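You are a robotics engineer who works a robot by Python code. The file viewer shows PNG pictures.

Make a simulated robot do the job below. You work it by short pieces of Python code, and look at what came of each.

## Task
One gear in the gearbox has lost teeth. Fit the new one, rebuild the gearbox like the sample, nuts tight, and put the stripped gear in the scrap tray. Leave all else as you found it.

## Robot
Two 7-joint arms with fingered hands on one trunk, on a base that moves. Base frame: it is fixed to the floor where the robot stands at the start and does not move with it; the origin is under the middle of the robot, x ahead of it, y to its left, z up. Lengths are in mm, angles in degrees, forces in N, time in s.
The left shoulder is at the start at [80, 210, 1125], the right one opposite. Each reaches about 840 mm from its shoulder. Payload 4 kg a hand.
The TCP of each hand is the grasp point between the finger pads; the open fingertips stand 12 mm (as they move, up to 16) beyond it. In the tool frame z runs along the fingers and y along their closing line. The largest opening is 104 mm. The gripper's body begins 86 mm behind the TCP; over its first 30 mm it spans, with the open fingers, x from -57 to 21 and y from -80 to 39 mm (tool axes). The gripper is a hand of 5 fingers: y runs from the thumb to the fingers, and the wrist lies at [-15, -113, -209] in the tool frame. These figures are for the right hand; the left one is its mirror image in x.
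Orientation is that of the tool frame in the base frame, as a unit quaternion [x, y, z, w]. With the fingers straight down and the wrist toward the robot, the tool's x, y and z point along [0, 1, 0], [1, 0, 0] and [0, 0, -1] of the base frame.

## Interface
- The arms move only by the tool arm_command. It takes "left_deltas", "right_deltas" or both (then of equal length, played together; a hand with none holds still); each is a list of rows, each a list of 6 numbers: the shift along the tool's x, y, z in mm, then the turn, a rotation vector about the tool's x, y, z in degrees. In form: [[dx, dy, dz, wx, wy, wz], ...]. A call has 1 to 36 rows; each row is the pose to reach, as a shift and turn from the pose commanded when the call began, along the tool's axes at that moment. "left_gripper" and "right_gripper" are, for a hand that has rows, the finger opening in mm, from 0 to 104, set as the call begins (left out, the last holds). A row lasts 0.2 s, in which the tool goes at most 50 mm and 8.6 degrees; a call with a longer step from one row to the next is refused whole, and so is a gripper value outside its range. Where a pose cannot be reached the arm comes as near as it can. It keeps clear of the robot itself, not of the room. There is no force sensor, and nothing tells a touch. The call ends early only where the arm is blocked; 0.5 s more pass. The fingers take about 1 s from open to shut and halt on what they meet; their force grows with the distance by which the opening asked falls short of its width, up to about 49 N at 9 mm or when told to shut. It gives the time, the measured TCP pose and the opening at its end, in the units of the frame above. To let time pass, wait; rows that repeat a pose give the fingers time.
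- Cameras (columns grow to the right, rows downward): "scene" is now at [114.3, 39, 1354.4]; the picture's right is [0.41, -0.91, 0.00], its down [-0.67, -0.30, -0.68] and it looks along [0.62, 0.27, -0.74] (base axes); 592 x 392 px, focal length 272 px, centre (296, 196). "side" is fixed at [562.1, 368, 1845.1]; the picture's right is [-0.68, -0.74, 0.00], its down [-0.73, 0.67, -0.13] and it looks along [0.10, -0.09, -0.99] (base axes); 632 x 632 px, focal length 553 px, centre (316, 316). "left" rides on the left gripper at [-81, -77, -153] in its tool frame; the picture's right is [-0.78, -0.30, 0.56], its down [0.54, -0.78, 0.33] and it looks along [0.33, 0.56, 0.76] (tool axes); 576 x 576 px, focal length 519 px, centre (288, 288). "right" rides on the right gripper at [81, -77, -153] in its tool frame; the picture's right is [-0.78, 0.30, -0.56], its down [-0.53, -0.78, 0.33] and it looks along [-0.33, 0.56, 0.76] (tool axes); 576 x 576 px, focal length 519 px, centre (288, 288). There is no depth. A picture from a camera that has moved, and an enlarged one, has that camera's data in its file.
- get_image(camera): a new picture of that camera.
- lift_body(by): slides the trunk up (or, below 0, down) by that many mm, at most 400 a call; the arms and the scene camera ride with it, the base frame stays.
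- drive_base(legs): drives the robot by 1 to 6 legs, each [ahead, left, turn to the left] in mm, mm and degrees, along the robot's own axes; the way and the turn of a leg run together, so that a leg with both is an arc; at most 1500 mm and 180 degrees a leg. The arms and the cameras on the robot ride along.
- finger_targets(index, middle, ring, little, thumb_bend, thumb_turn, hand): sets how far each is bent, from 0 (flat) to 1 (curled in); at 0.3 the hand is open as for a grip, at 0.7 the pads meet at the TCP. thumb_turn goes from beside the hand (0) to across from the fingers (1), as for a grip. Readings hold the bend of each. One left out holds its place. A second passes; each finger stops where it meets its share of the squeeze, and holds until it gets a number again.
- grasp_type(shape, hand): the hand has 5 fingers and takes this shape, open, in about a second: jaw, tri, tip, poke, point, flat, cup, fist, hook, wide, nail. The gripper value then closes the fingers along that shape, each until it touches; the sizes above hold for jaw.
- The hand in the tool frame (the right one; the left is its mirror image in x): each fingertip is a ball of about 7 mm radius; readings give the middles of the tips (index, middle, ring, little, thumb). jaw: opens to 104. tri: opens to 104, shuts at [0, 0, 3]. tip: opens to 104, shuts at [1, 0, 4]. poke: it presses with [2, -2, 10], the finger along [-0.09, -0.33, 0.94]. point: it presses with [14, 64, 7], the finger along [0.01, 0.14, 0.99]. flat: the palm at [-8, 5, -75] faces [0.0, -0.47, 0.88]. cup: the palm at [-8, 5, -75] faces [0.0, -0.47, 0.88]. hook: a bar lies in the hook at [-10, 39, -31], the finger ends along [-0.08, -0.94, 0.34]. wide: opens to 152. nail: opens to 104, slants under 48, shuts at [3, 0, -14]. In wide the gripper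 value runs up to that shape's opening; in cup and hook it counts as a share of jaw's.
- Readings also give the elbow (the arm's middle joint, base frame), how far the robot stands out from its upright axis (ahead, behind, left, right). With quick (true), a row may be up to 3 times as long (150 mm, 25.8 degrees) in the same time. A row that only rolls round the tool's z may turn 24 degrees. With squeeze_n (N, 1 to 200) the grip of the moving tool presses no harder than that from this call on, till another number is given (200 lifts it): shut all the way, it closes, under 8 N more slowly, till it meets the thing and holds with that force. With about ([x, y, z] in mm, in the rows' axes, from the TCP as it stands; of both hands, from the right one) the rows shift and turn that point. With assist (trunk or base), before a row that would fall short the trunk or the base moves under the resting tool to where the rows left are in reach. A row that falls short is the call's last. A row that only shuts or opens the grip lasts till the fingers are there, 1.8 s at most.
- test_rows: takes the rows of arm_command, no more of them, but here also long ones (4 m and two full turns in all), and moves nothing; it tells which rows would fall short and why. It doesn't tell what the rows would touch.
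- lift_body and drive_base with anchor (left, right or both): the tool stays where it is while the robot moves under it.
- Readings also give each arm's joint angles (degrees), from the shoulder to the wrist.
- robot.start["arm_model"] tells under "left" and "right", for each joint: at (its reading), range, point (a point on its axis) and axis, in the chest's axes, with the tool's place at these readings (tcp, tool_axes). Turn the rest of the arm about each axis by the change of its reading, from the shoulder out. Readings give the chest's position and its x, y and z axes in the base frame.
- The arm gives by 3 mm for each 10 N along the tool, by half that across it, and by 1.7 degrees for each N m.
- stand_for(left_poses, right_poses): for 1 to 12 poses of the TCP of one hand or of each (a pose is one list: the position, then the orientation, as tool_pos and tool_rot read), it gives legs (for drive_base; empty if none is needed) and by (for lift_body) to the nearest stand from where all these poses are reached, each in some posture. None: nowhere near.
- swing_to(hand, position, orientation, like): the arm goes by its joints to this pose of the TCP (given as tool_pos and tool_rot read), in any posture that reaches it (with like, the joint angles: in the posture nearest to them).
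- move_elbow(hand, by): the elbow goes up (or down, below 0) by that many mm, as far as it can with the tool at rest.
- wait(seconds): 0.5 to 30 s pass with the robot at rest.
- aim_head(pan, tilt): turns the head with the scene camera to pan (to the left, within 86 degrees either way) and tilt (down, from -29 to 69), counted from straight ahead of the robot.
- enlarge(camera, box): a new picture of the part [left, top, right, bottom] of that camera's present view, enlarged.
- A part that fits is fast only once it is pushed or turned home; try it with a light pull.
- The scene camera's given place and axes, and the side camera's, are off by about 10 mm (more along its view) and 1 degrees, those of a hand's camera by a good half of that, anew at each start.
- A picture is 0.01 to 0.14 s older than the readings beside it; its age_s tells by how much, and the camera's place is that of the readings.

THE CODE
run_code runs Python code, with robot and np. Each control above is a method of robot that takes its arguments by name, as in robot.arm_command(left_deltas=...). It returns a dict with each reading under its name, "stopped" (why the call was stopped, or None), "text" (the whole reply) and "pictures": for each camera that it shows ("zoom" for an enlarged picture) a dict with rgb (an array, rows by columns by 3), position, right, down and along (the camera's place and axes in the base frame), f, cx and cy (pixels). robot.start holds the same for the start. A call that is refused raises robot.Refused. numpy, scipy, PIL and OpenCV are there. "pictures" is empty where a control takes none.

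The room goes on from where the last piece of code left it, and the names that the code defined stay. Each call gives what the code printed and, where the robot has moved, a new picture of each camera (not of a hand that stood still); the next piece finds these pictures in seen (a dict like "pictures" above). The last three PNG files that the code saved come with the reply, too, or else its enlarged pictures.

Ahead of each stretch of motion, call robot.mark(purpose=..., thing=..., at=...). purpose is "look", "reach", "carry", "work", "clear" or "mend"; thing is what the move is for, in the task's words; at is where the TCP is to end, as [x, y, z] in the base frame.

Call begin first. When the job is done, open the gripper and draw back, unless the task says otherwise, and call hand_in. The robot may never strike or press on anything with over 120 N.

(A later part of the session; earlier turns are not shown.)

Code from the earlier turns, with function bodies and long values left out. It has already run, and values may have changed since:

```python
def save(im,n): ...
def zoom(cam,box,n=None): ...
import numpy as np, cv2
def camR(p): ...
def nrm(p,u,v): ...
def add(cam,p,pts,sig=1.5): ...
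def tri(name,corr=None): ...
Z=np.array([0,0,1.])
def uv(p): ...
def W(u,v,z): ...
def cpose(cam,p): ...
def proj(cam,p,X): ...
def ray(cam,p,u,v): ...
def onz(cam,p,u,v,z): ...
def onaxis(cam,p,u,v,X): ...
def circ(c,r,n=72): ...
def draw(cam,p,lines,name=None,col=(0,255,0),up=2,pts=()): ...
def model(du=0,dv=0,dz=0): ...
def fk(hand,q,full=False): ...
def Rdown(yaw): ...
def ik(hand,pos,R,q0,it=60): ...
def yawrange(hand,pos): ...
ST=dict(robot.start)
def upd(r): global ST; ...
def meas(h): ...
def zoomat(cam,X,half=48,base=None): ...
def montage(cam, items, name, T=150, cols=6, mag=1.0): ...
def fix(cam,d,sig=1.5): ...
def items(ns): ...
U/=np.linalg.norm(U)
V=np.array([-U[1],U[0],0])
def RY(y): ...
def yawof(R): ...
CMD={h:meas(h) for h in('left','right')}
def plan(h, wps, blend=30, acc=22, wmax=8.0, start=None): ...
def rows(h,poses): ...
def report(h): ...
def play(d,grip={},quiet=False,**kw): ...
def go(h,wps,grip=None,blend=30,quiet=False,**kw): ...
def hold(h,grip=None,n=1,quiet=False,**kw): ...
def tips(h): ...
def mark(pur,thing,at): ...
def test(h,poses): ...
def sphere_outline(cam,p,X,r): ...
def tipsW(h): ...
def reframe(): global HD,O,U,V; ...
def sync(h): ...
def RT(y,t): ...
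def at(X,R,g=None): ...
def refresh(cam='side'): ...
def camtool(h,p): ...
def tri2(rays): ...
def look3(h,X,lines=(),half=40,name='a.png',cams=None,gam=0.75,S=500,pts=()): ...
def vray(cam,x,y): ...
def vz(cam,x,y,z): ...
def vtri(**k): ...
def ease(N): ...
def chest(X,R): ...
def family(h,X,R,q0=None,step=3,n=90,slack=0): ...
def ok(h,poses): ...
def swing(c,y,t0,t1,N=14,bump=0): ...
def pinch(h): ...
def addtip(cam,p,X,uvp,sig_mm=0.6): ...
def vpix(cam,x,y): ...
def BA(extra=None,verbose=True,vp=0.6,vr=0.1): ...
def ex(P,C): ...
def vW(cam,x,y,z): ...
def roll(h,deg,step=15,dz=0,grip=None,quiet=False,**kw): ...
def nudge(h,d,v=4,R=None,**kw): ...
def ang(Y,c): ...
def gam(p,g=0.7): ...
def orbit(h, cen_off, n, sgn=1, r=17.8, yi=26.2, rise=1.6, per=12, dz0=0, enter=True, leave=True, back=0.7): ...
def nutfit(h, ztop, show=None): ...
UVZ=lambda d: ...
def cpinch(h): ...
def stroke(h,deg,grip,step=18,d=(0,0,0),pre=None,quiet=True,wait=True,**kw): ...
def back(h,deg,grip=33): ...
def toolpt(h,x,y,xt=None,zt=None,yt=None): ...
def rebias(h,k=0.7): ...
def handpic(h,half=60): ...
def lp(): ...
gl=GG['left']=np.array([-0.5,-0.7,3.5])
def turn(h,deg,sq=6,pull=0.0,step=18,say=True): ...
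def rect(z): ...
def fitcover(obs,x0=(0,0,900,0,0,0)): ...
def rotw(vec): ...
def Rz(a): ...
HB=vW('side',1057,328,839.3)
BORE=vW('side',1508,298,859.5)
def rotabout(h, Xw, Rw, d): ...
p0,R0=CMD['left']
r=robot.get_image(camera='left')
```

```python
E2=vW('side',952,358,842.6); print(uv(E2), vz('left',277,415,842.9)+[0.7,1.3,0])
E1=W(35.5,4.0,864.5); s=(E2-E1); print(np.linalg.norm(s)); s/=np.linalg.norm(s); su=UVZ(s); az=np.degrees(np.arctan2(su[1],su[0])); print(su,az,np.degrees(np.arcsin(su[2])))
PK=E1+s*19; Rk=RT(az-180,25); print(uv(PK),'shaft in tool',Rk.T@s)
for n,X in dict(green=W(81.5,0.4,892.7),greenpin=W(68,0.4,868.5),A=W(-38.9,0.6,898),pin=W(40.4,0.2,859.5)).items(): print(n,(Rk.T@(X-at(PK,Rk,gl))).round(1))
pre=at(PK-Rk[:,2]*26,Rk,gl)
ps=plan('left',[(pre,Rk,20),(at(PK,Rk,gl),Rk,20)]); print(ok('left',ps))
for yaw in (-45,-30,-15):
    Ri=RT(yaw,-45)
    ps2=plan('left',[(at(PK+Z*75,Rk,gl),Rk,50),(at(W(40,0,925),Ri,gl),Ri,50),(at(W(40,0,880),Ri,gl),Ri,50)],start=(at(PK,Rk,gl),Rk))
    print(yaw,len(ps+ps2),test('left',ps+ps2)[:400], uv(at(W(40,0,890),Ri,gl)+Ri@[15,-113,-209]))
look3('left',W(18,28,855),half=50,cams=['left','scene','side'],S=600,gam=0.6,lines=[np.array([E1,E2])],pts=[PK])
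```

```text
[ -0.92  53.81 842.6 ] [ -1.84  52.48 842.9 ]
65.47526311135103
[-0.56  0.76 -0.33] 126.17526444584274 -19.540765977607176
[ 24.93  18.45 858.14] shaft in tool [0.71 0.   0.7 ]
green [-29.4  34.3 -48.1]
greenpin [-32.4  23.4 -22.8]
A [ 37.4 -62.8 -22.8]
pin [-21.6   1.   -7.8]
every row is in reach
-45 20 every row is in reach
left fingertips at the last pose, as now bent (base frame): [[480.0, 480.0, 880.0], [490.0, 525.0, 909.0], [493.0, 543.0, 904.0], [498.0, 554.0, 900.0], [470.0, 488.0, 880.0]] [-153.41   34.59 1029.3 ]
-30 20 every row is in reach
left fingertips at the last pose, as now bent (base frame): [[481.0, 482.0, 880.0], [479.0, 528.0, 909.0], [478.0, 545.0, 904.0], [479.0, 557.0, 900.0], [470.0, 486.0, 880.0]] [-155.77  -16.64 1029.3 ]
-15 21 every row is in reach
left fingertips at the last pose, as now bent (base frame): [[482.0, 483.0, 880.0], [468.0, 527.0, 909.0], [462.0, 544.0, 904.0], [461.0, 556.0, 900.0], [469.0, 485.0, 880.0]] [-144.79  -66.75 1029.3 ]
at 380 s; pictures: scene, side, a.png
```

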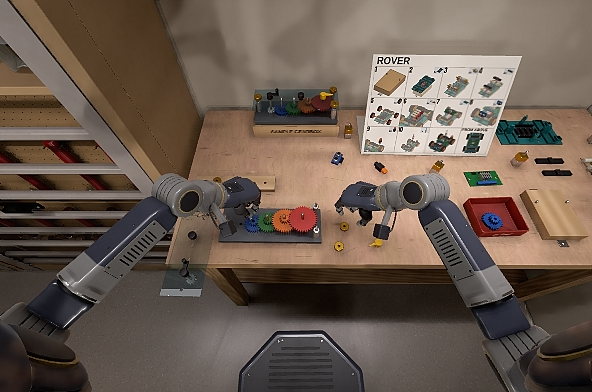

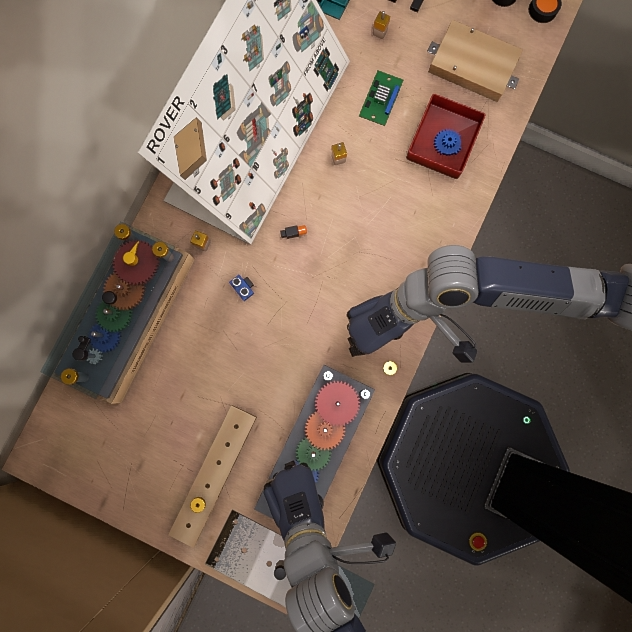

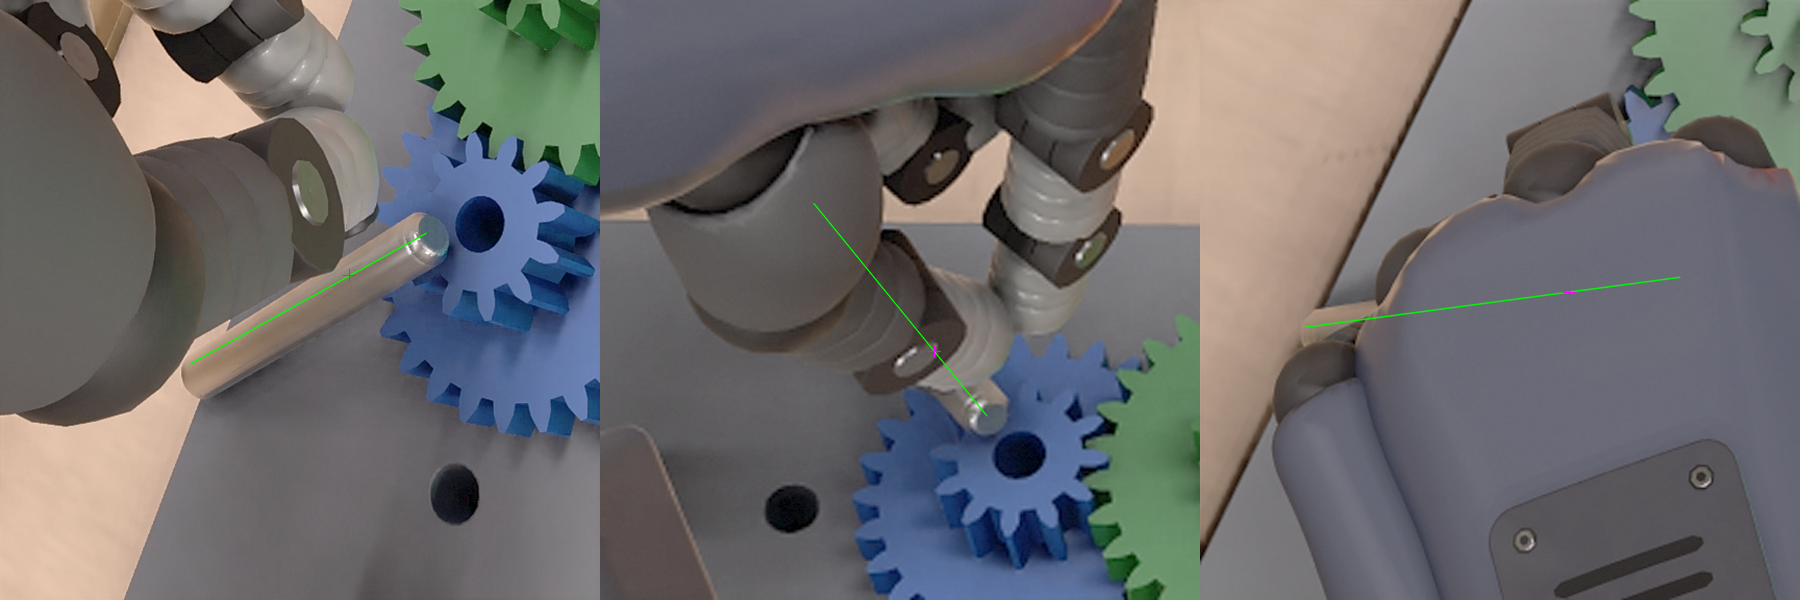

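```python
mark('mend','shaft of the new gear',at(PK,Rk,gl))
pre=at(PK-Rk[:,2]*24,Rk,gl)
Rm=RT(-52,20)
pl=plan('left',[(at(PK-Rk[:,2]*48,Rm,gl),Rm,14),(pre,Rk,10)],blend=10)
pr=plan('right',[(CMD['right'][0]+Z*112,CMD['right'][1],24)])
print(len(pl),len(pr),ok('left',pl),ok('right',pr))
play({'left':pl,'right':pr},{'left':24})
T=tipsW('left'); print(uv(pinch('left')),UVZ(pinch('left')-(PK-Rk[:,2]*24)))
look3('left',W(25,18,868),half=50,cams=['left','right','scene'],S=600,gam=0.6,lines=[np.array([E1,E2]),np.array([pinch('left'),pinch('left')+Rk[:,2]*24])],pts=[PK,T[0],T[2]])
```

```text
6 6 every row is in reach every row is in reach
left t 382.5 uvz [ 31.59   9.1  882.5 ] yaw -53.9 err [-0.5  -0.75 -0.78] [-0.21 -0.14 -0.12] w 22.5
right t 382.5 uvz [ 302.67   -5.72 1003.7 ] yaw 54.9 err [-0.09 -0.25  0.2 ] [ 0.09 -0.31 -0.11] w 40.1
[ 30.43   9.51 879.11] [-0.49 -0.76 -0.78]
at 383 s; pictures: scene, right, left, side, a.png
```

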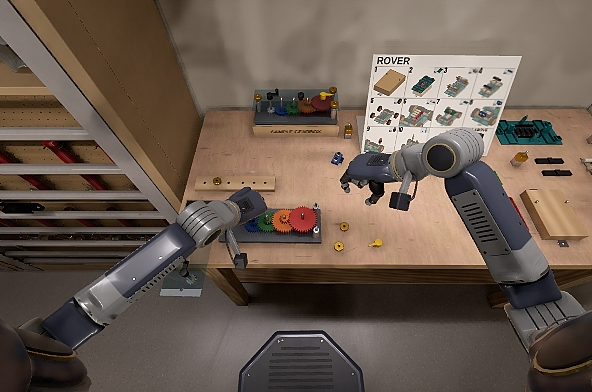

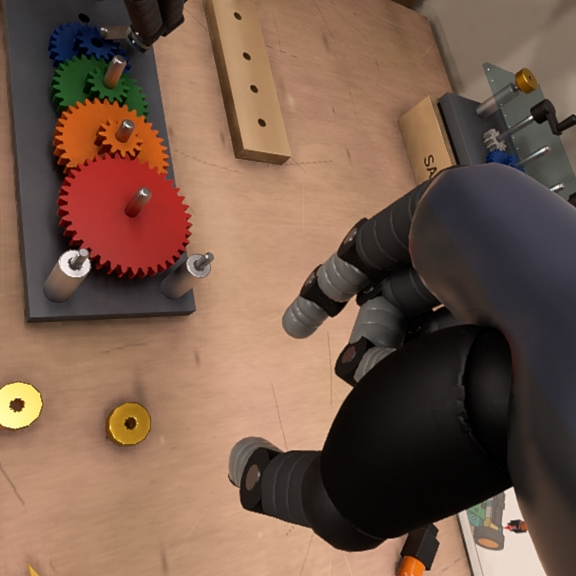

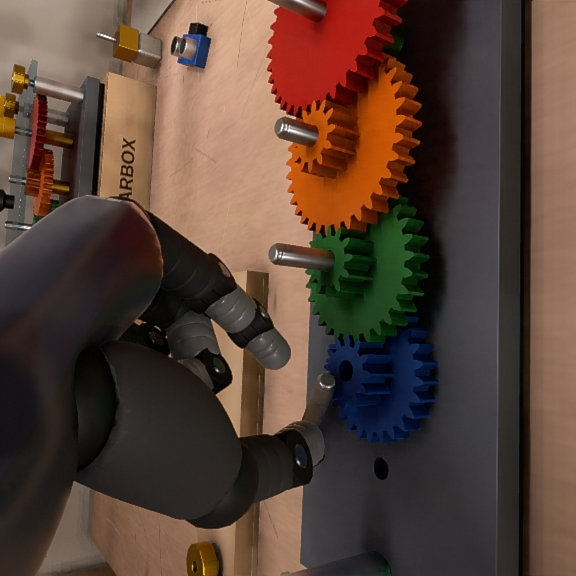

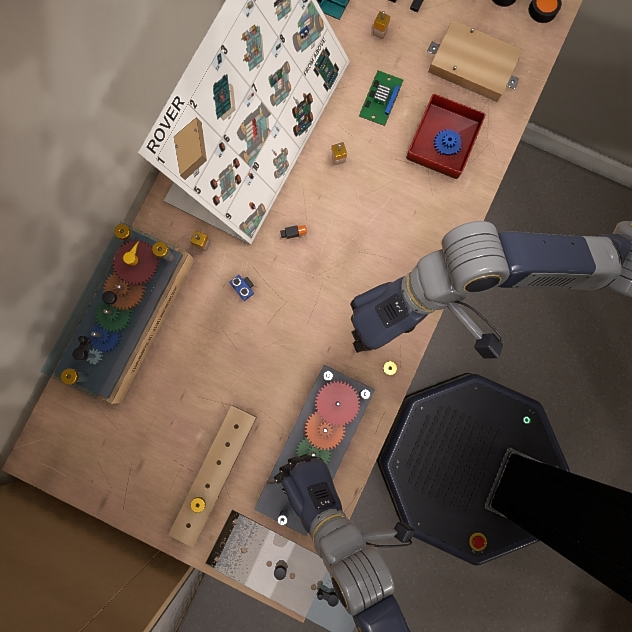

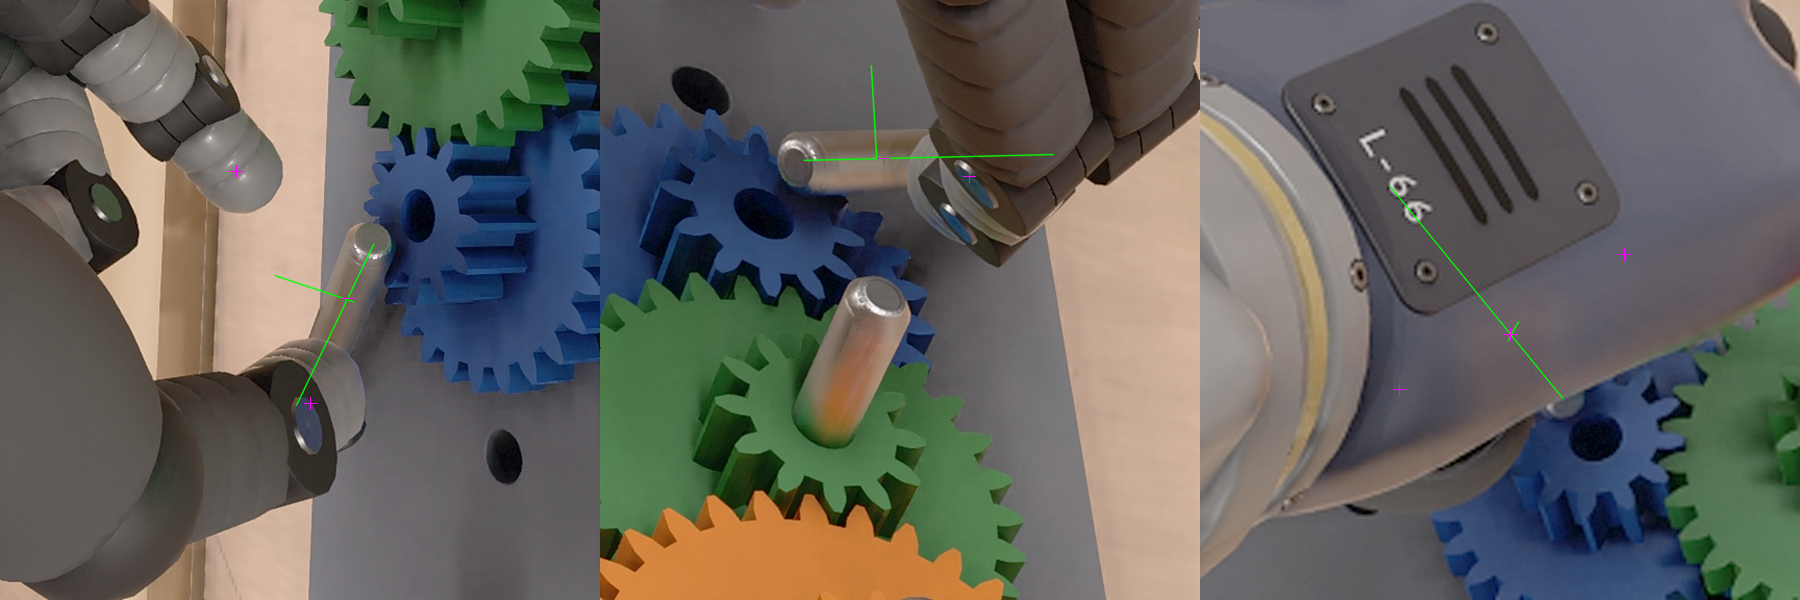

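```python
E1b=vtri(left=(371,239),right=(796,160))
nudge('left',Rk[:,2]*24+Z*0.6,v=7)
T=tipsW('left'); print(uv(pinch('left')),'PK in tool',(Rk.T@(PK-pinch('left'))).round(1))
look3('left',W(25,18,862),half=36,cams=['left','right'],S=750,gam=0.6,lines=[np.array([E1,E2]),np.array([T[0],T[2]])],pts=[PK,pinch('left')])
```

```text
tri [ 36.55   2.72 865.72] [0.38, 0.38]
left t 383.6 uvz [ 24.49  17.03 862.2 ] yaw -53.9 err [-1.61 -1.01  0.07] [-0.21 -0.14 -0.12] w 22.5
[ 23.33  17.44 858.81] PK in tool [-0.4  1.9  0.6]
at 384 s; pictures: scene, left, side, a.png
```

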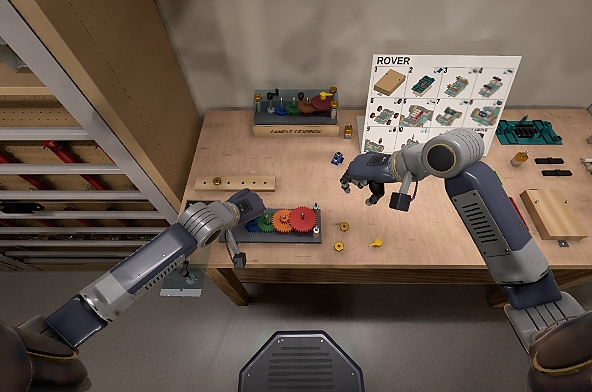

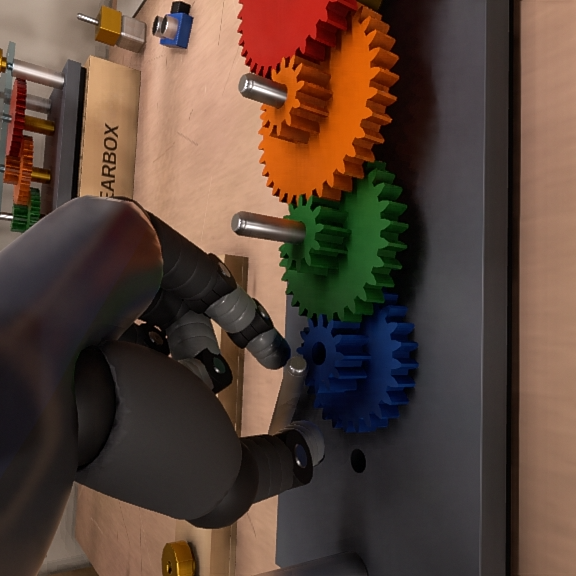

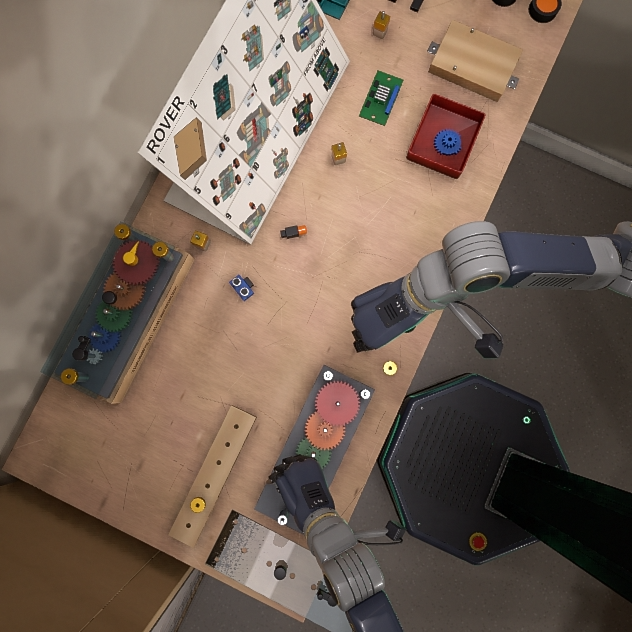

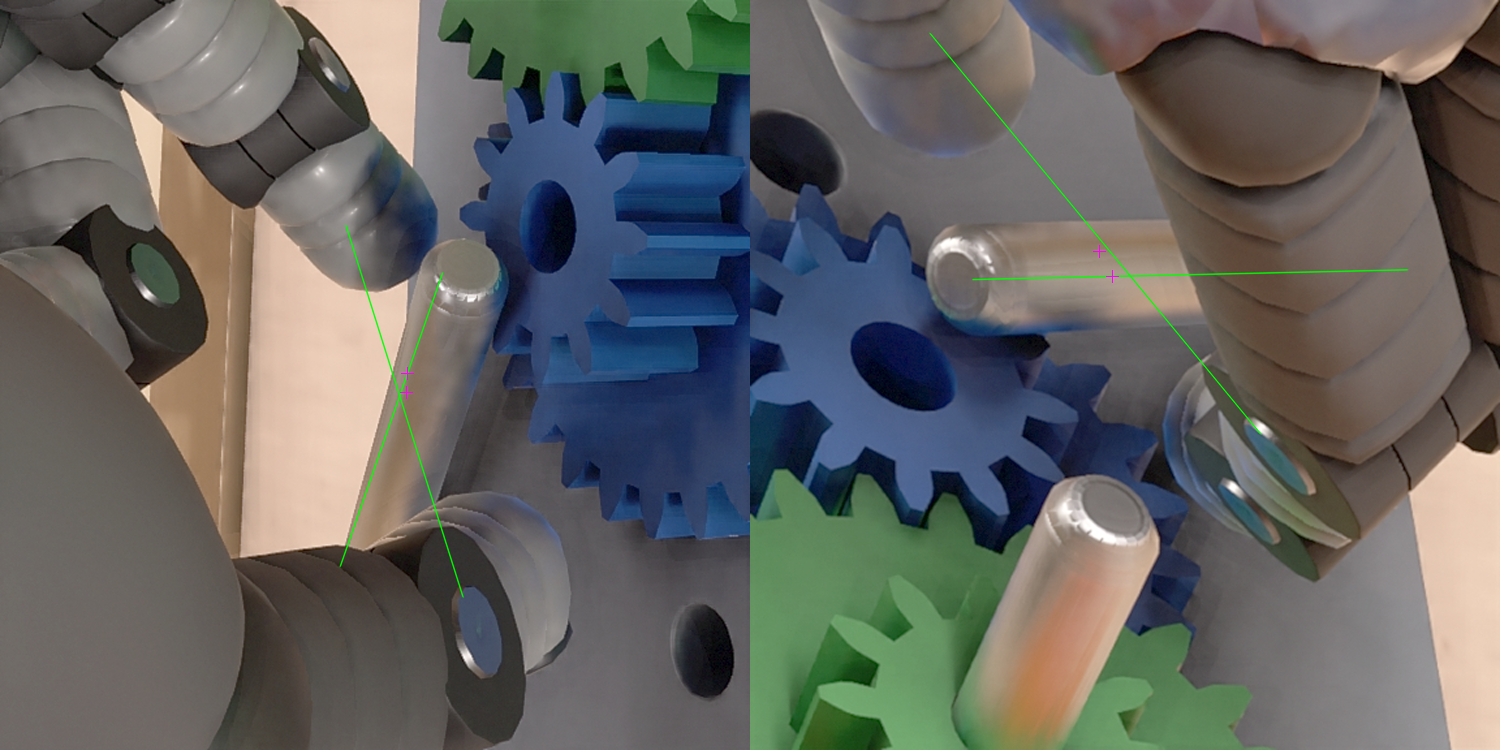

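```python
I=vtri(left=(368,218),right=(1255,435)); Th=vtri(left=(485,580),right=(938,62)); E=vtri(left=(470,270),right=(958,280))
M=(I+Th)/2; n=np.cross(Rk[:,1],s)
print('mid-pinch',(Rk.T@(M-pinch('left'))).round(1),'y',(E-M)@Rk[:,1],'n',(E-M)@n,'s',(M-E)@s, UVZ(n))
# line constraints only
def plane(cam,a,b):
    o,d1=vray(cam,*a); _,d2=vray(cam,*b); m=np.cross(d1,d2); return o,m/np.linalg.norm(m)
pl_=[plane('left',(470,270),(385,520)),plane('right',(958,280),(1170,274))]
A=np.array([[m@Rk[:,1],m@n] for o,m in pl_]); b=np.array([m@(o-M) for o,m in pl_]); print(A,np.linalg.solve(A,b))
```

```text
tri [ 38.71  28.13 858.11] [0.95, 0.95]
tri [  7.75   6.08 857.71] [0.52, 0.52]
tri [ 35.46   2.82 863.13] [0.71, 0.71]
mid-pinch [-0.6 -0.3  0.7] y 1.4437720528198006 n -1.3466056686179568 s 19.421103134202504 [-0.2   0.27  0.94]
[[ 0.57  0.82]
 [ 0.75 -0.66]] [ 0.5  -1.58]
at 384 s; pictures: none, as the robot has not moved
```

```python
nudge('left',-n*1.4+Rk[:,1]*1.8,v=2,grip=14)
T=tipsW('left'); print(uv(pinch('left')),'PK in tool',(Rk.T@(PK-pinch('left'))).round(1))
look3('left',W(25,18,862),half=36,cams=['left','right'],S=750,gam=0.6,pts=[T[0],T[2]])
```

```text
left t 384.5 uvz [ 26.49  17.21 860.1 ] yaw -53.9 err [-1.34 -1.51 -0.71] [-0.21 -0.14 -0.12] w 17.4
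[ 25.33  17.62 856.71] PK in tool [ 1.4  0.2 -0.9]
at 384 s; pictures: scene, left, side, a.png
```

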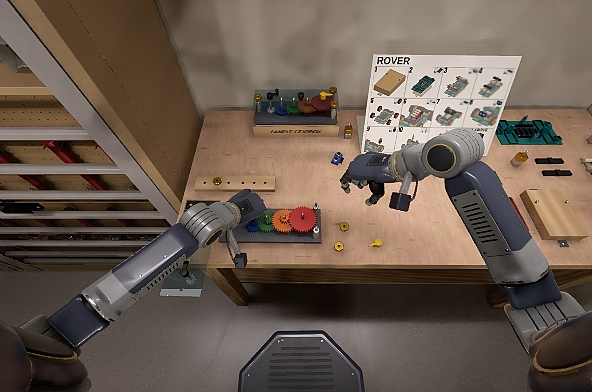

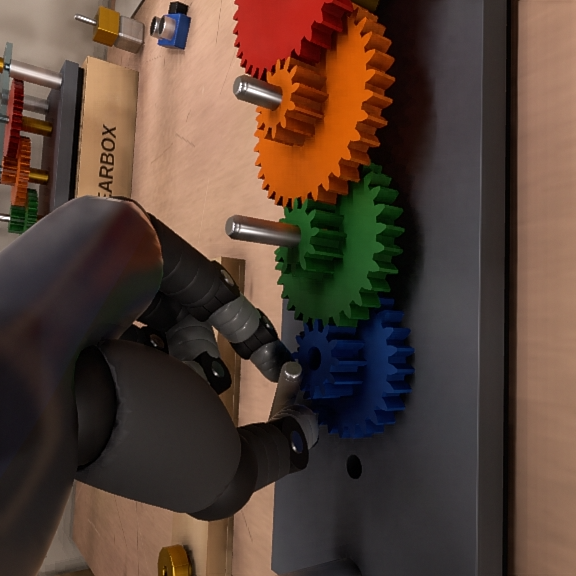

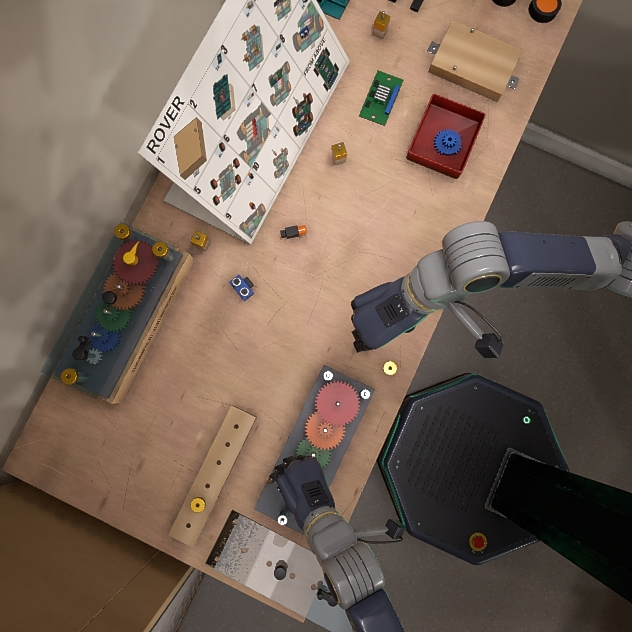

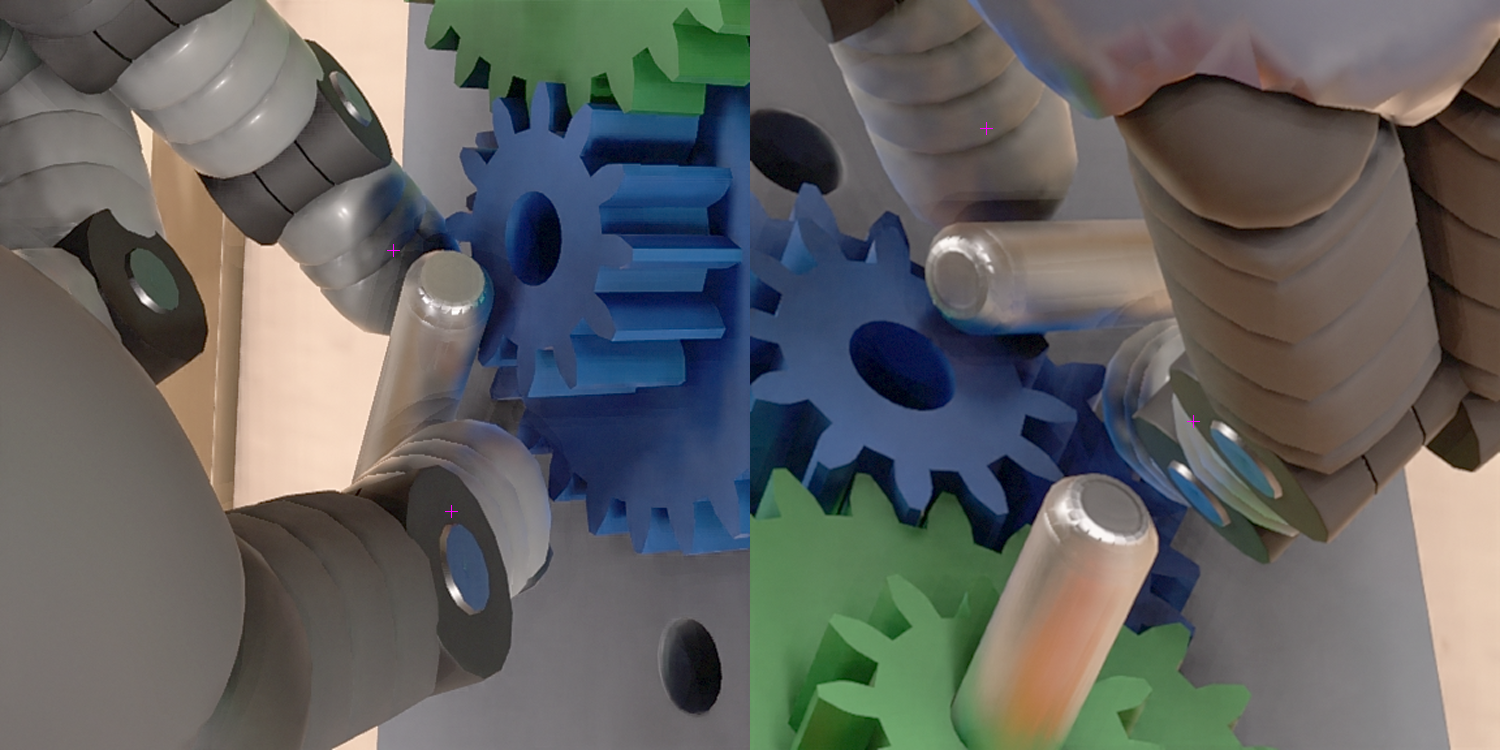

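```python
I=vtri(left=(391,262),right=(1195,408)); Th=vtri(left=(466,510),right=(982,150)); E=vtri(left=(450,279),right=(957,280))
M=(I+Th)/2
print('mid-pinch',(Rk.T@(M-pinch('left'))).round(1),'y',(E-M)@Rk[:,1],'n',(E-M)@n,'s',(M-E)@s)
pl_=[plane('left',(450,279),(410,440)),plane('right',(957,280),(1160,274))]
A=np.array([[m@Rk[:,1],m@n] for o,m in pl_]); b=np.array([m@(o-M) for o,m in pl_]); print(np.linalg.solve(A,b))
```

```text
tri [ 35.11  24.48 856.73] [0.09, 0.09]
tri [ 13.9    9.54 856.91] [0.2, 0.2]
tri [ 35.31   3.02 864.17] [0.24, 0.24]
mid-pinch [ 0.  -1.  -0.1] y 0.46298966914334344 n 1.0131363569693947 s 19.10672867475297
[-0.01  0.32]
at 384 s; pictures: none, as the robot has not moved
```

```python
hold('left',0,n=2,squeeze_n=5)
print(tips('left'))
look3('left',W(25,18,862),half=36,cams=['left','right'],S=750,gam=0.6)
```

```text
left t 385.8 uvz [ 26.4   17.25 860.  ] yaw -53.9 err [-1.43 -1.47 -0.81] [-0.21 -0.14 -0.12] w 2.6
[[ -0.4   6.2   3.3]
 [  8.9  -4.5 -51. ]
 [ -0.3  -9.4   2.3]]
at 386 s; pictures: scene, left, side, a.png
```

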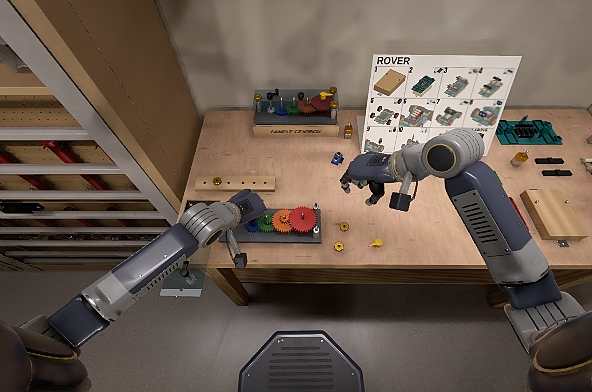

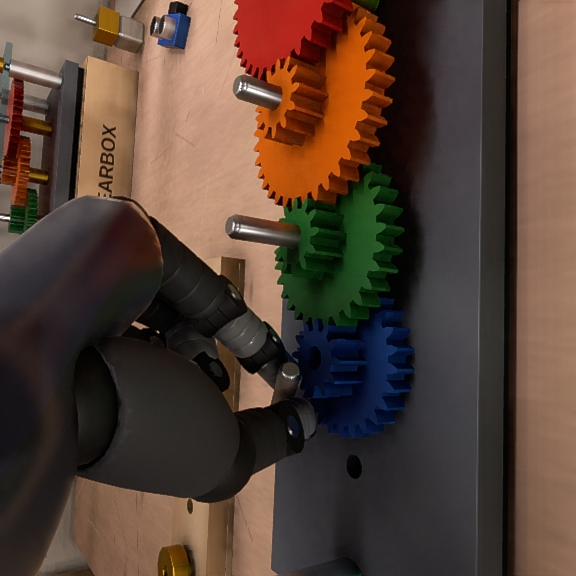

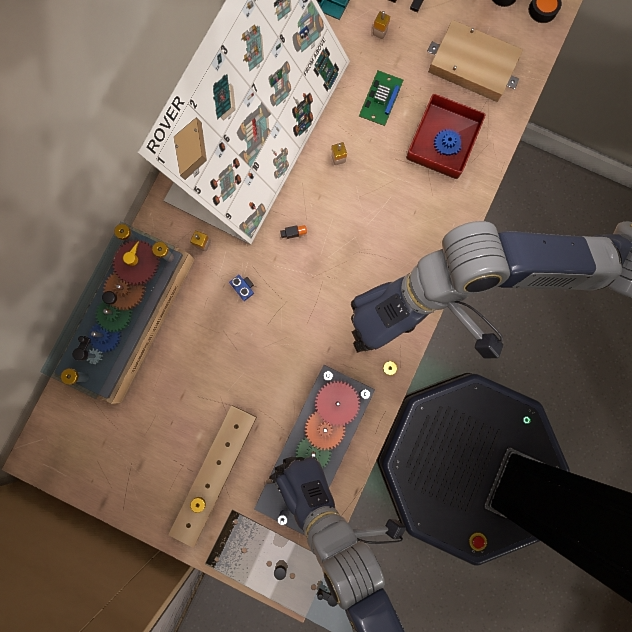

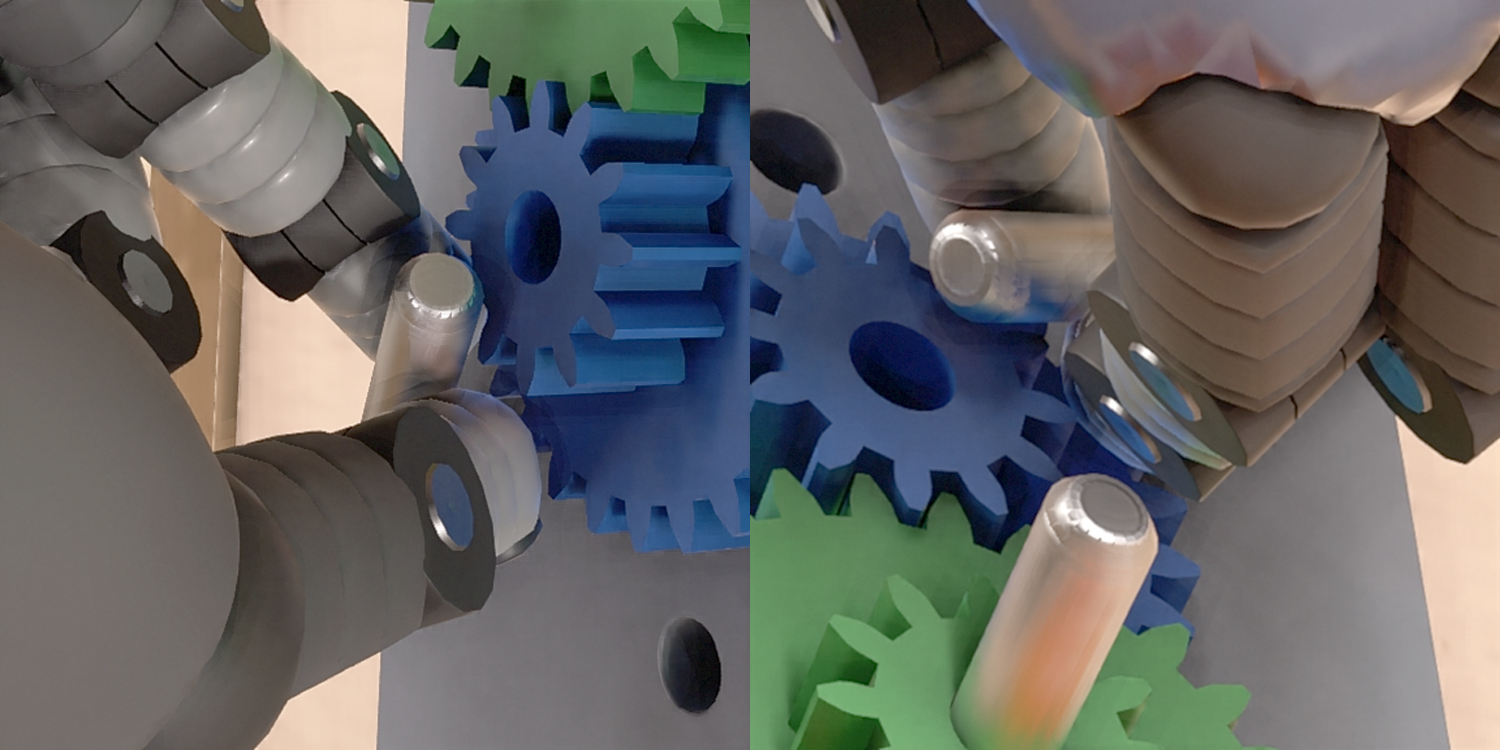

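```python
Ri=RT(-30,-45); gs=np.array([-0.3,-1.6,3.0]); st=Rk.T@s
tgt=at(BORE*[1,1,0]+Z*916,Ri,gs)
mark('mend','shaft of the new gear',tgt)
Rm=RT(-38,-25)
ps=plan('left',[(CMD['left'][0]+Z*14,Rk,7),(CMD['left'][0]+Z*36,RT(-52,18),14),(at(W(36,5,922),Rm,gs),Rm,14),(tgt,Ri,10)],blend=[5,10,8],wmax=7)
for p,Rr in ps: print(uv(p+Rr@(gs+st*47)).round(0),end=' ')
t=ok('left',ps); print(len(ps),t)
if 'every' in t:
    play({'left':ps})
    print(uv(pinch('left')),tips('left'),ST['left_elbow'])
    look3('left',BORE+Z*32,half=50,cams=['right','scene','side'],lines=[np.array([BORE,BORE+Z*75])],S=600,gam=0.6)
```

```text
[ -0.  54. 849.] [ -0.  54. 855.] [ -0.  53. 864.] [  1.  50. 872.] [  3.  46. 872.] [  6.  41. 872.] [  9.  36. 873.] [ 12.  30. 873.] [ 16.  24. 875.] [ 20.  19. 877.] [ 25.  13. 876.] [ 30.   9. 873.] [ 35.   4. 871.] [ 40.   0. 869.] 14 every row is in reach
left t 389.2 uvz [ 37.73   0.91 918.3 ] yaw -29.9 err [-1.48 -1.8   0.39] [-0.13  0.04  0.1 ] w 1.5
[ 39.83  -1.11 916.18] [[ -0.4   6.2   3.3]
 [  8.6  -3.4 -56.8]
 [ -0.2 -11.2   2. ]] [92.4, 607.2, 1092.5]
at 389 s; pictures: scene, left, side, a.png
```

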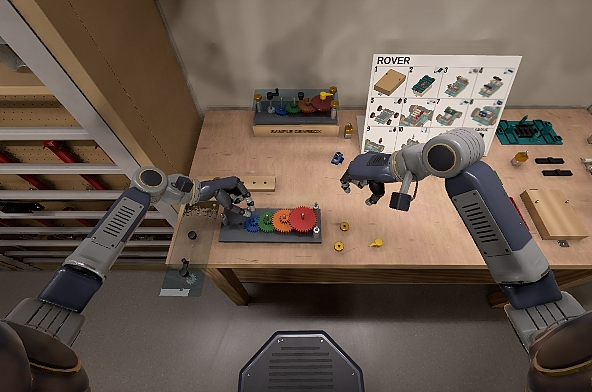

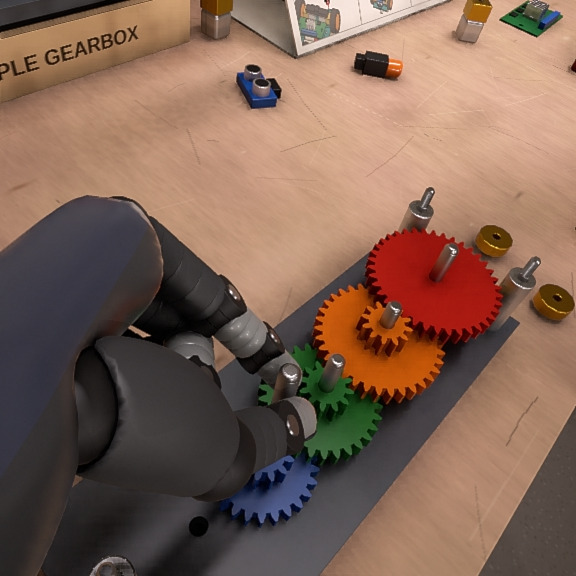

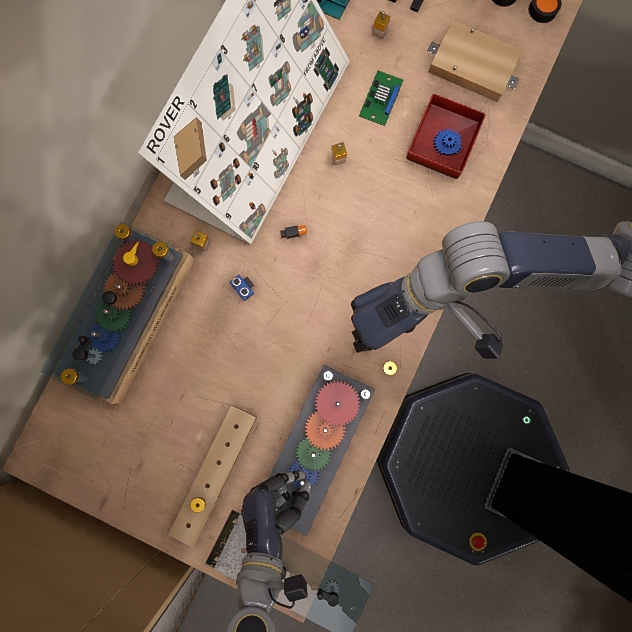

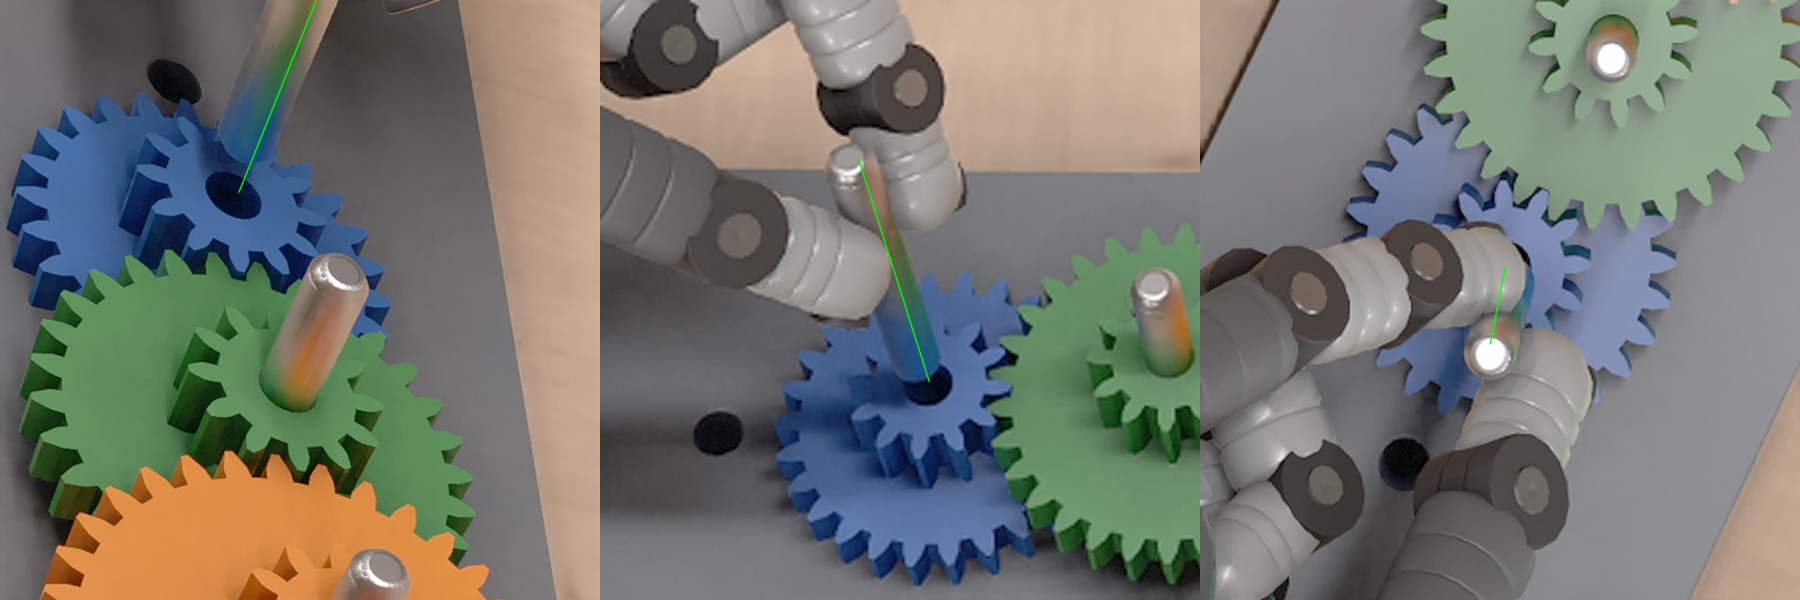

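```python
TOP=vtri(scene=(846,158),side=(1490,355))
look3('left',BORE+Z*14,half=24,cams=['right','scene','side'],S=600,gam=0.6)
```

```text
tri [ 39.01  -0.47 935.9 ] [0.22, 0.22]
at 389 s; pictures: a.png
```

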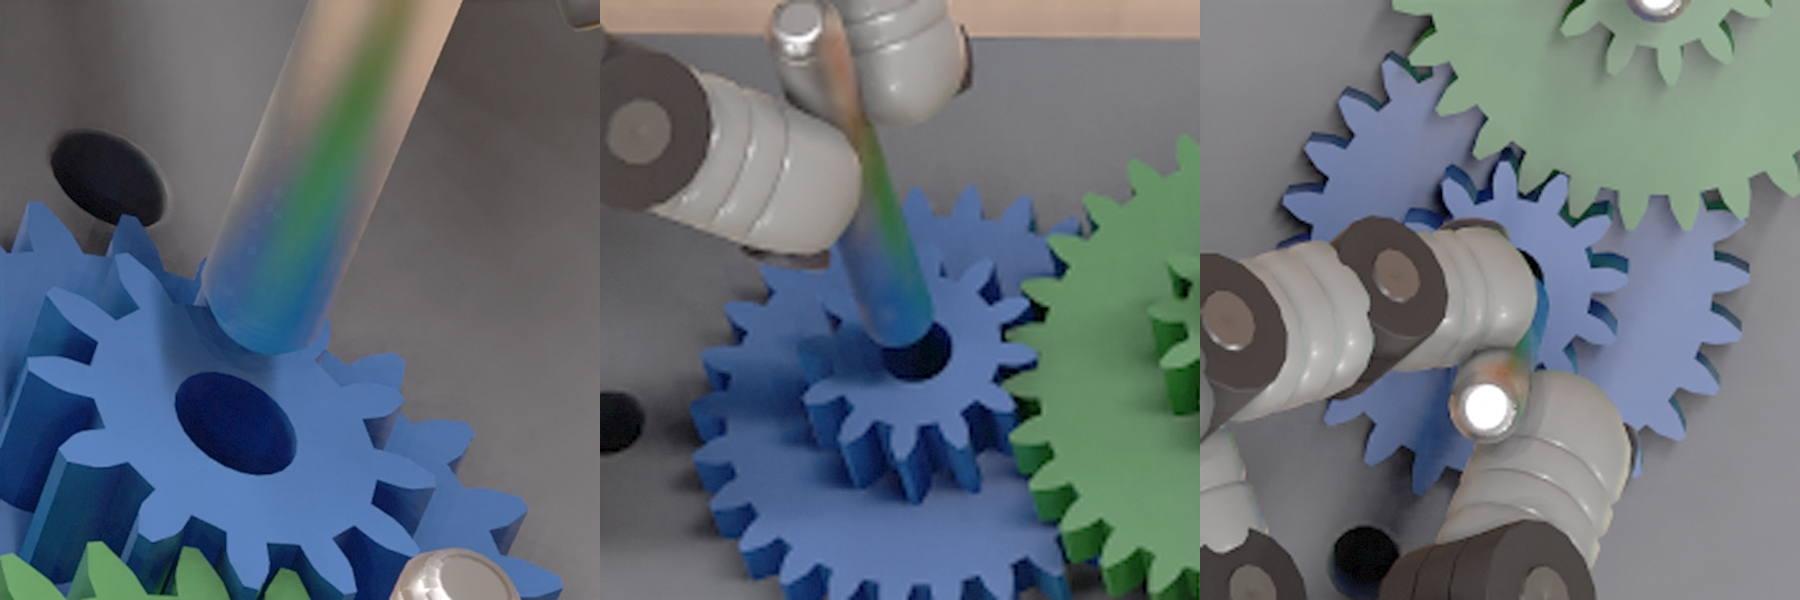

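```python
def reltri(ref,**k):
    # k: cam=((x,y) of point,(x,y) of reference); each camera is shifted so that it sees the reference where it should
    rays=[]
    for c,(a,b) in k.items():
        o,d=vray(c,*a); o2,d2=vray(c,*b); e=ref-o2; e=e-d2*(e@d2); rays.append((o+e,d))
    X,e=tri2(rays); print('rel',UVZ(X-ref),[float(a) for a in e]); return X
tip=reltri(BORE,right=((266,302),(236,423)),scene=((898,318),(917,352)))
o,m=plane('right',(266,302),(385,0)); o2,m2=plane('scene',(898,318),(797,20)); d=np.cross(m,m2); d/=d[2]; print('lean',np.degrees(UVZ(d*1000)[:2]/1000))
print(UVZ(TOP-BORE))
```

```text
rel [-0.48 -1.06 10.86] [0.17, 0.17]
lean [-0.52  0.08]
[-1.42 -0.63 76.4 ]
at 389 s; pictures: none, as the robot has not moved
```

```python
nudge('left',U*0.2+V*1.1-Z*8,v=4)
print(uv(pinch('left')))
look3('left',BORE+Z*14,half=24,cams=['right','scene'],S=600,gam=0.6)
```

```text
left t 390.2 uvz [ 40.78   2.4  910.1 ] yaw -29.9 err [ 1.37 -1.41  0.19] [-0.03  0.08  0.13] w 1.4
[ 42.89   0.38 907.98]
at 390 s; pictures: scene, left, side, a.png
```

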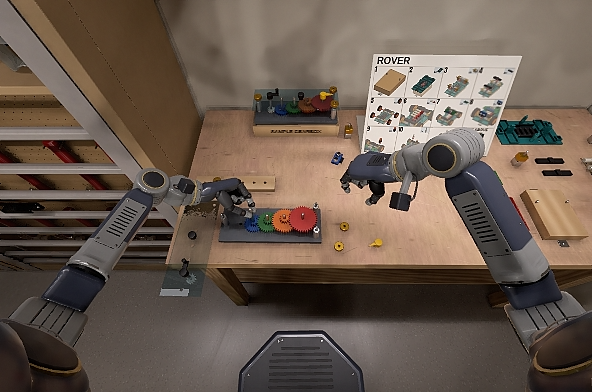

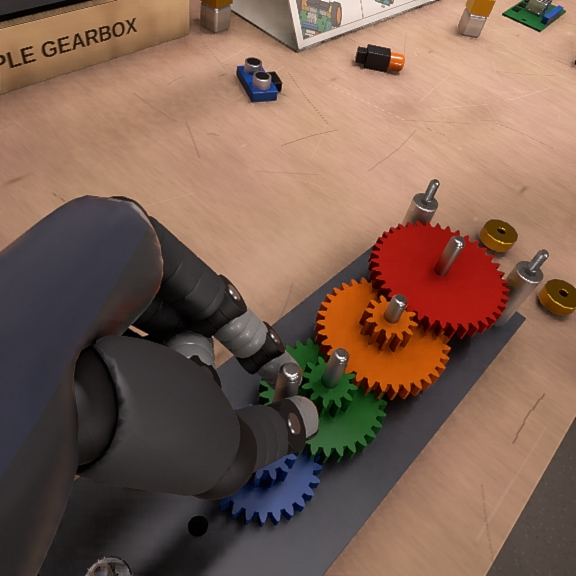

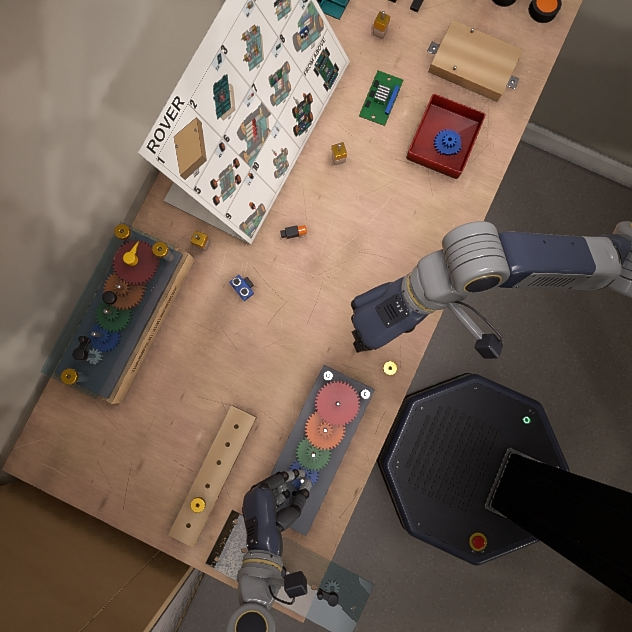

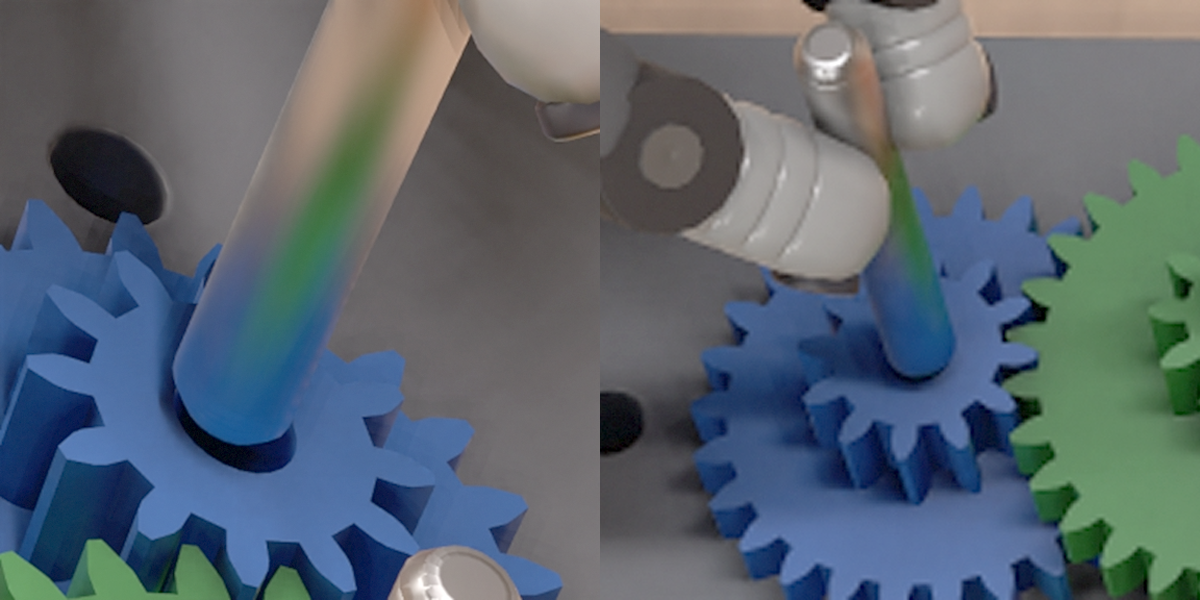

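```python
tip=reltri(BORE,right=((234,394),(236,421)),scene=((921,346),(917,352)))
o,m=plane('right',(234,394),(408,0)); o2,m2=plane('scene',(921,346),(827,43)); d=np.cross(m,m2); d/=d[2]; print('lean',np.degrees(UVZ(d*1000)[:2]/1000))
look3('left',BORE+Z*4,half=12,cams=['right','scene','side'],S=600,gam=0.6)
```

```text
rel [ 1.09 -1.15  3.6 ] [0.08, 0.08]
lean [-0.47  1.69]
at 390 s; pictures: a.png
```

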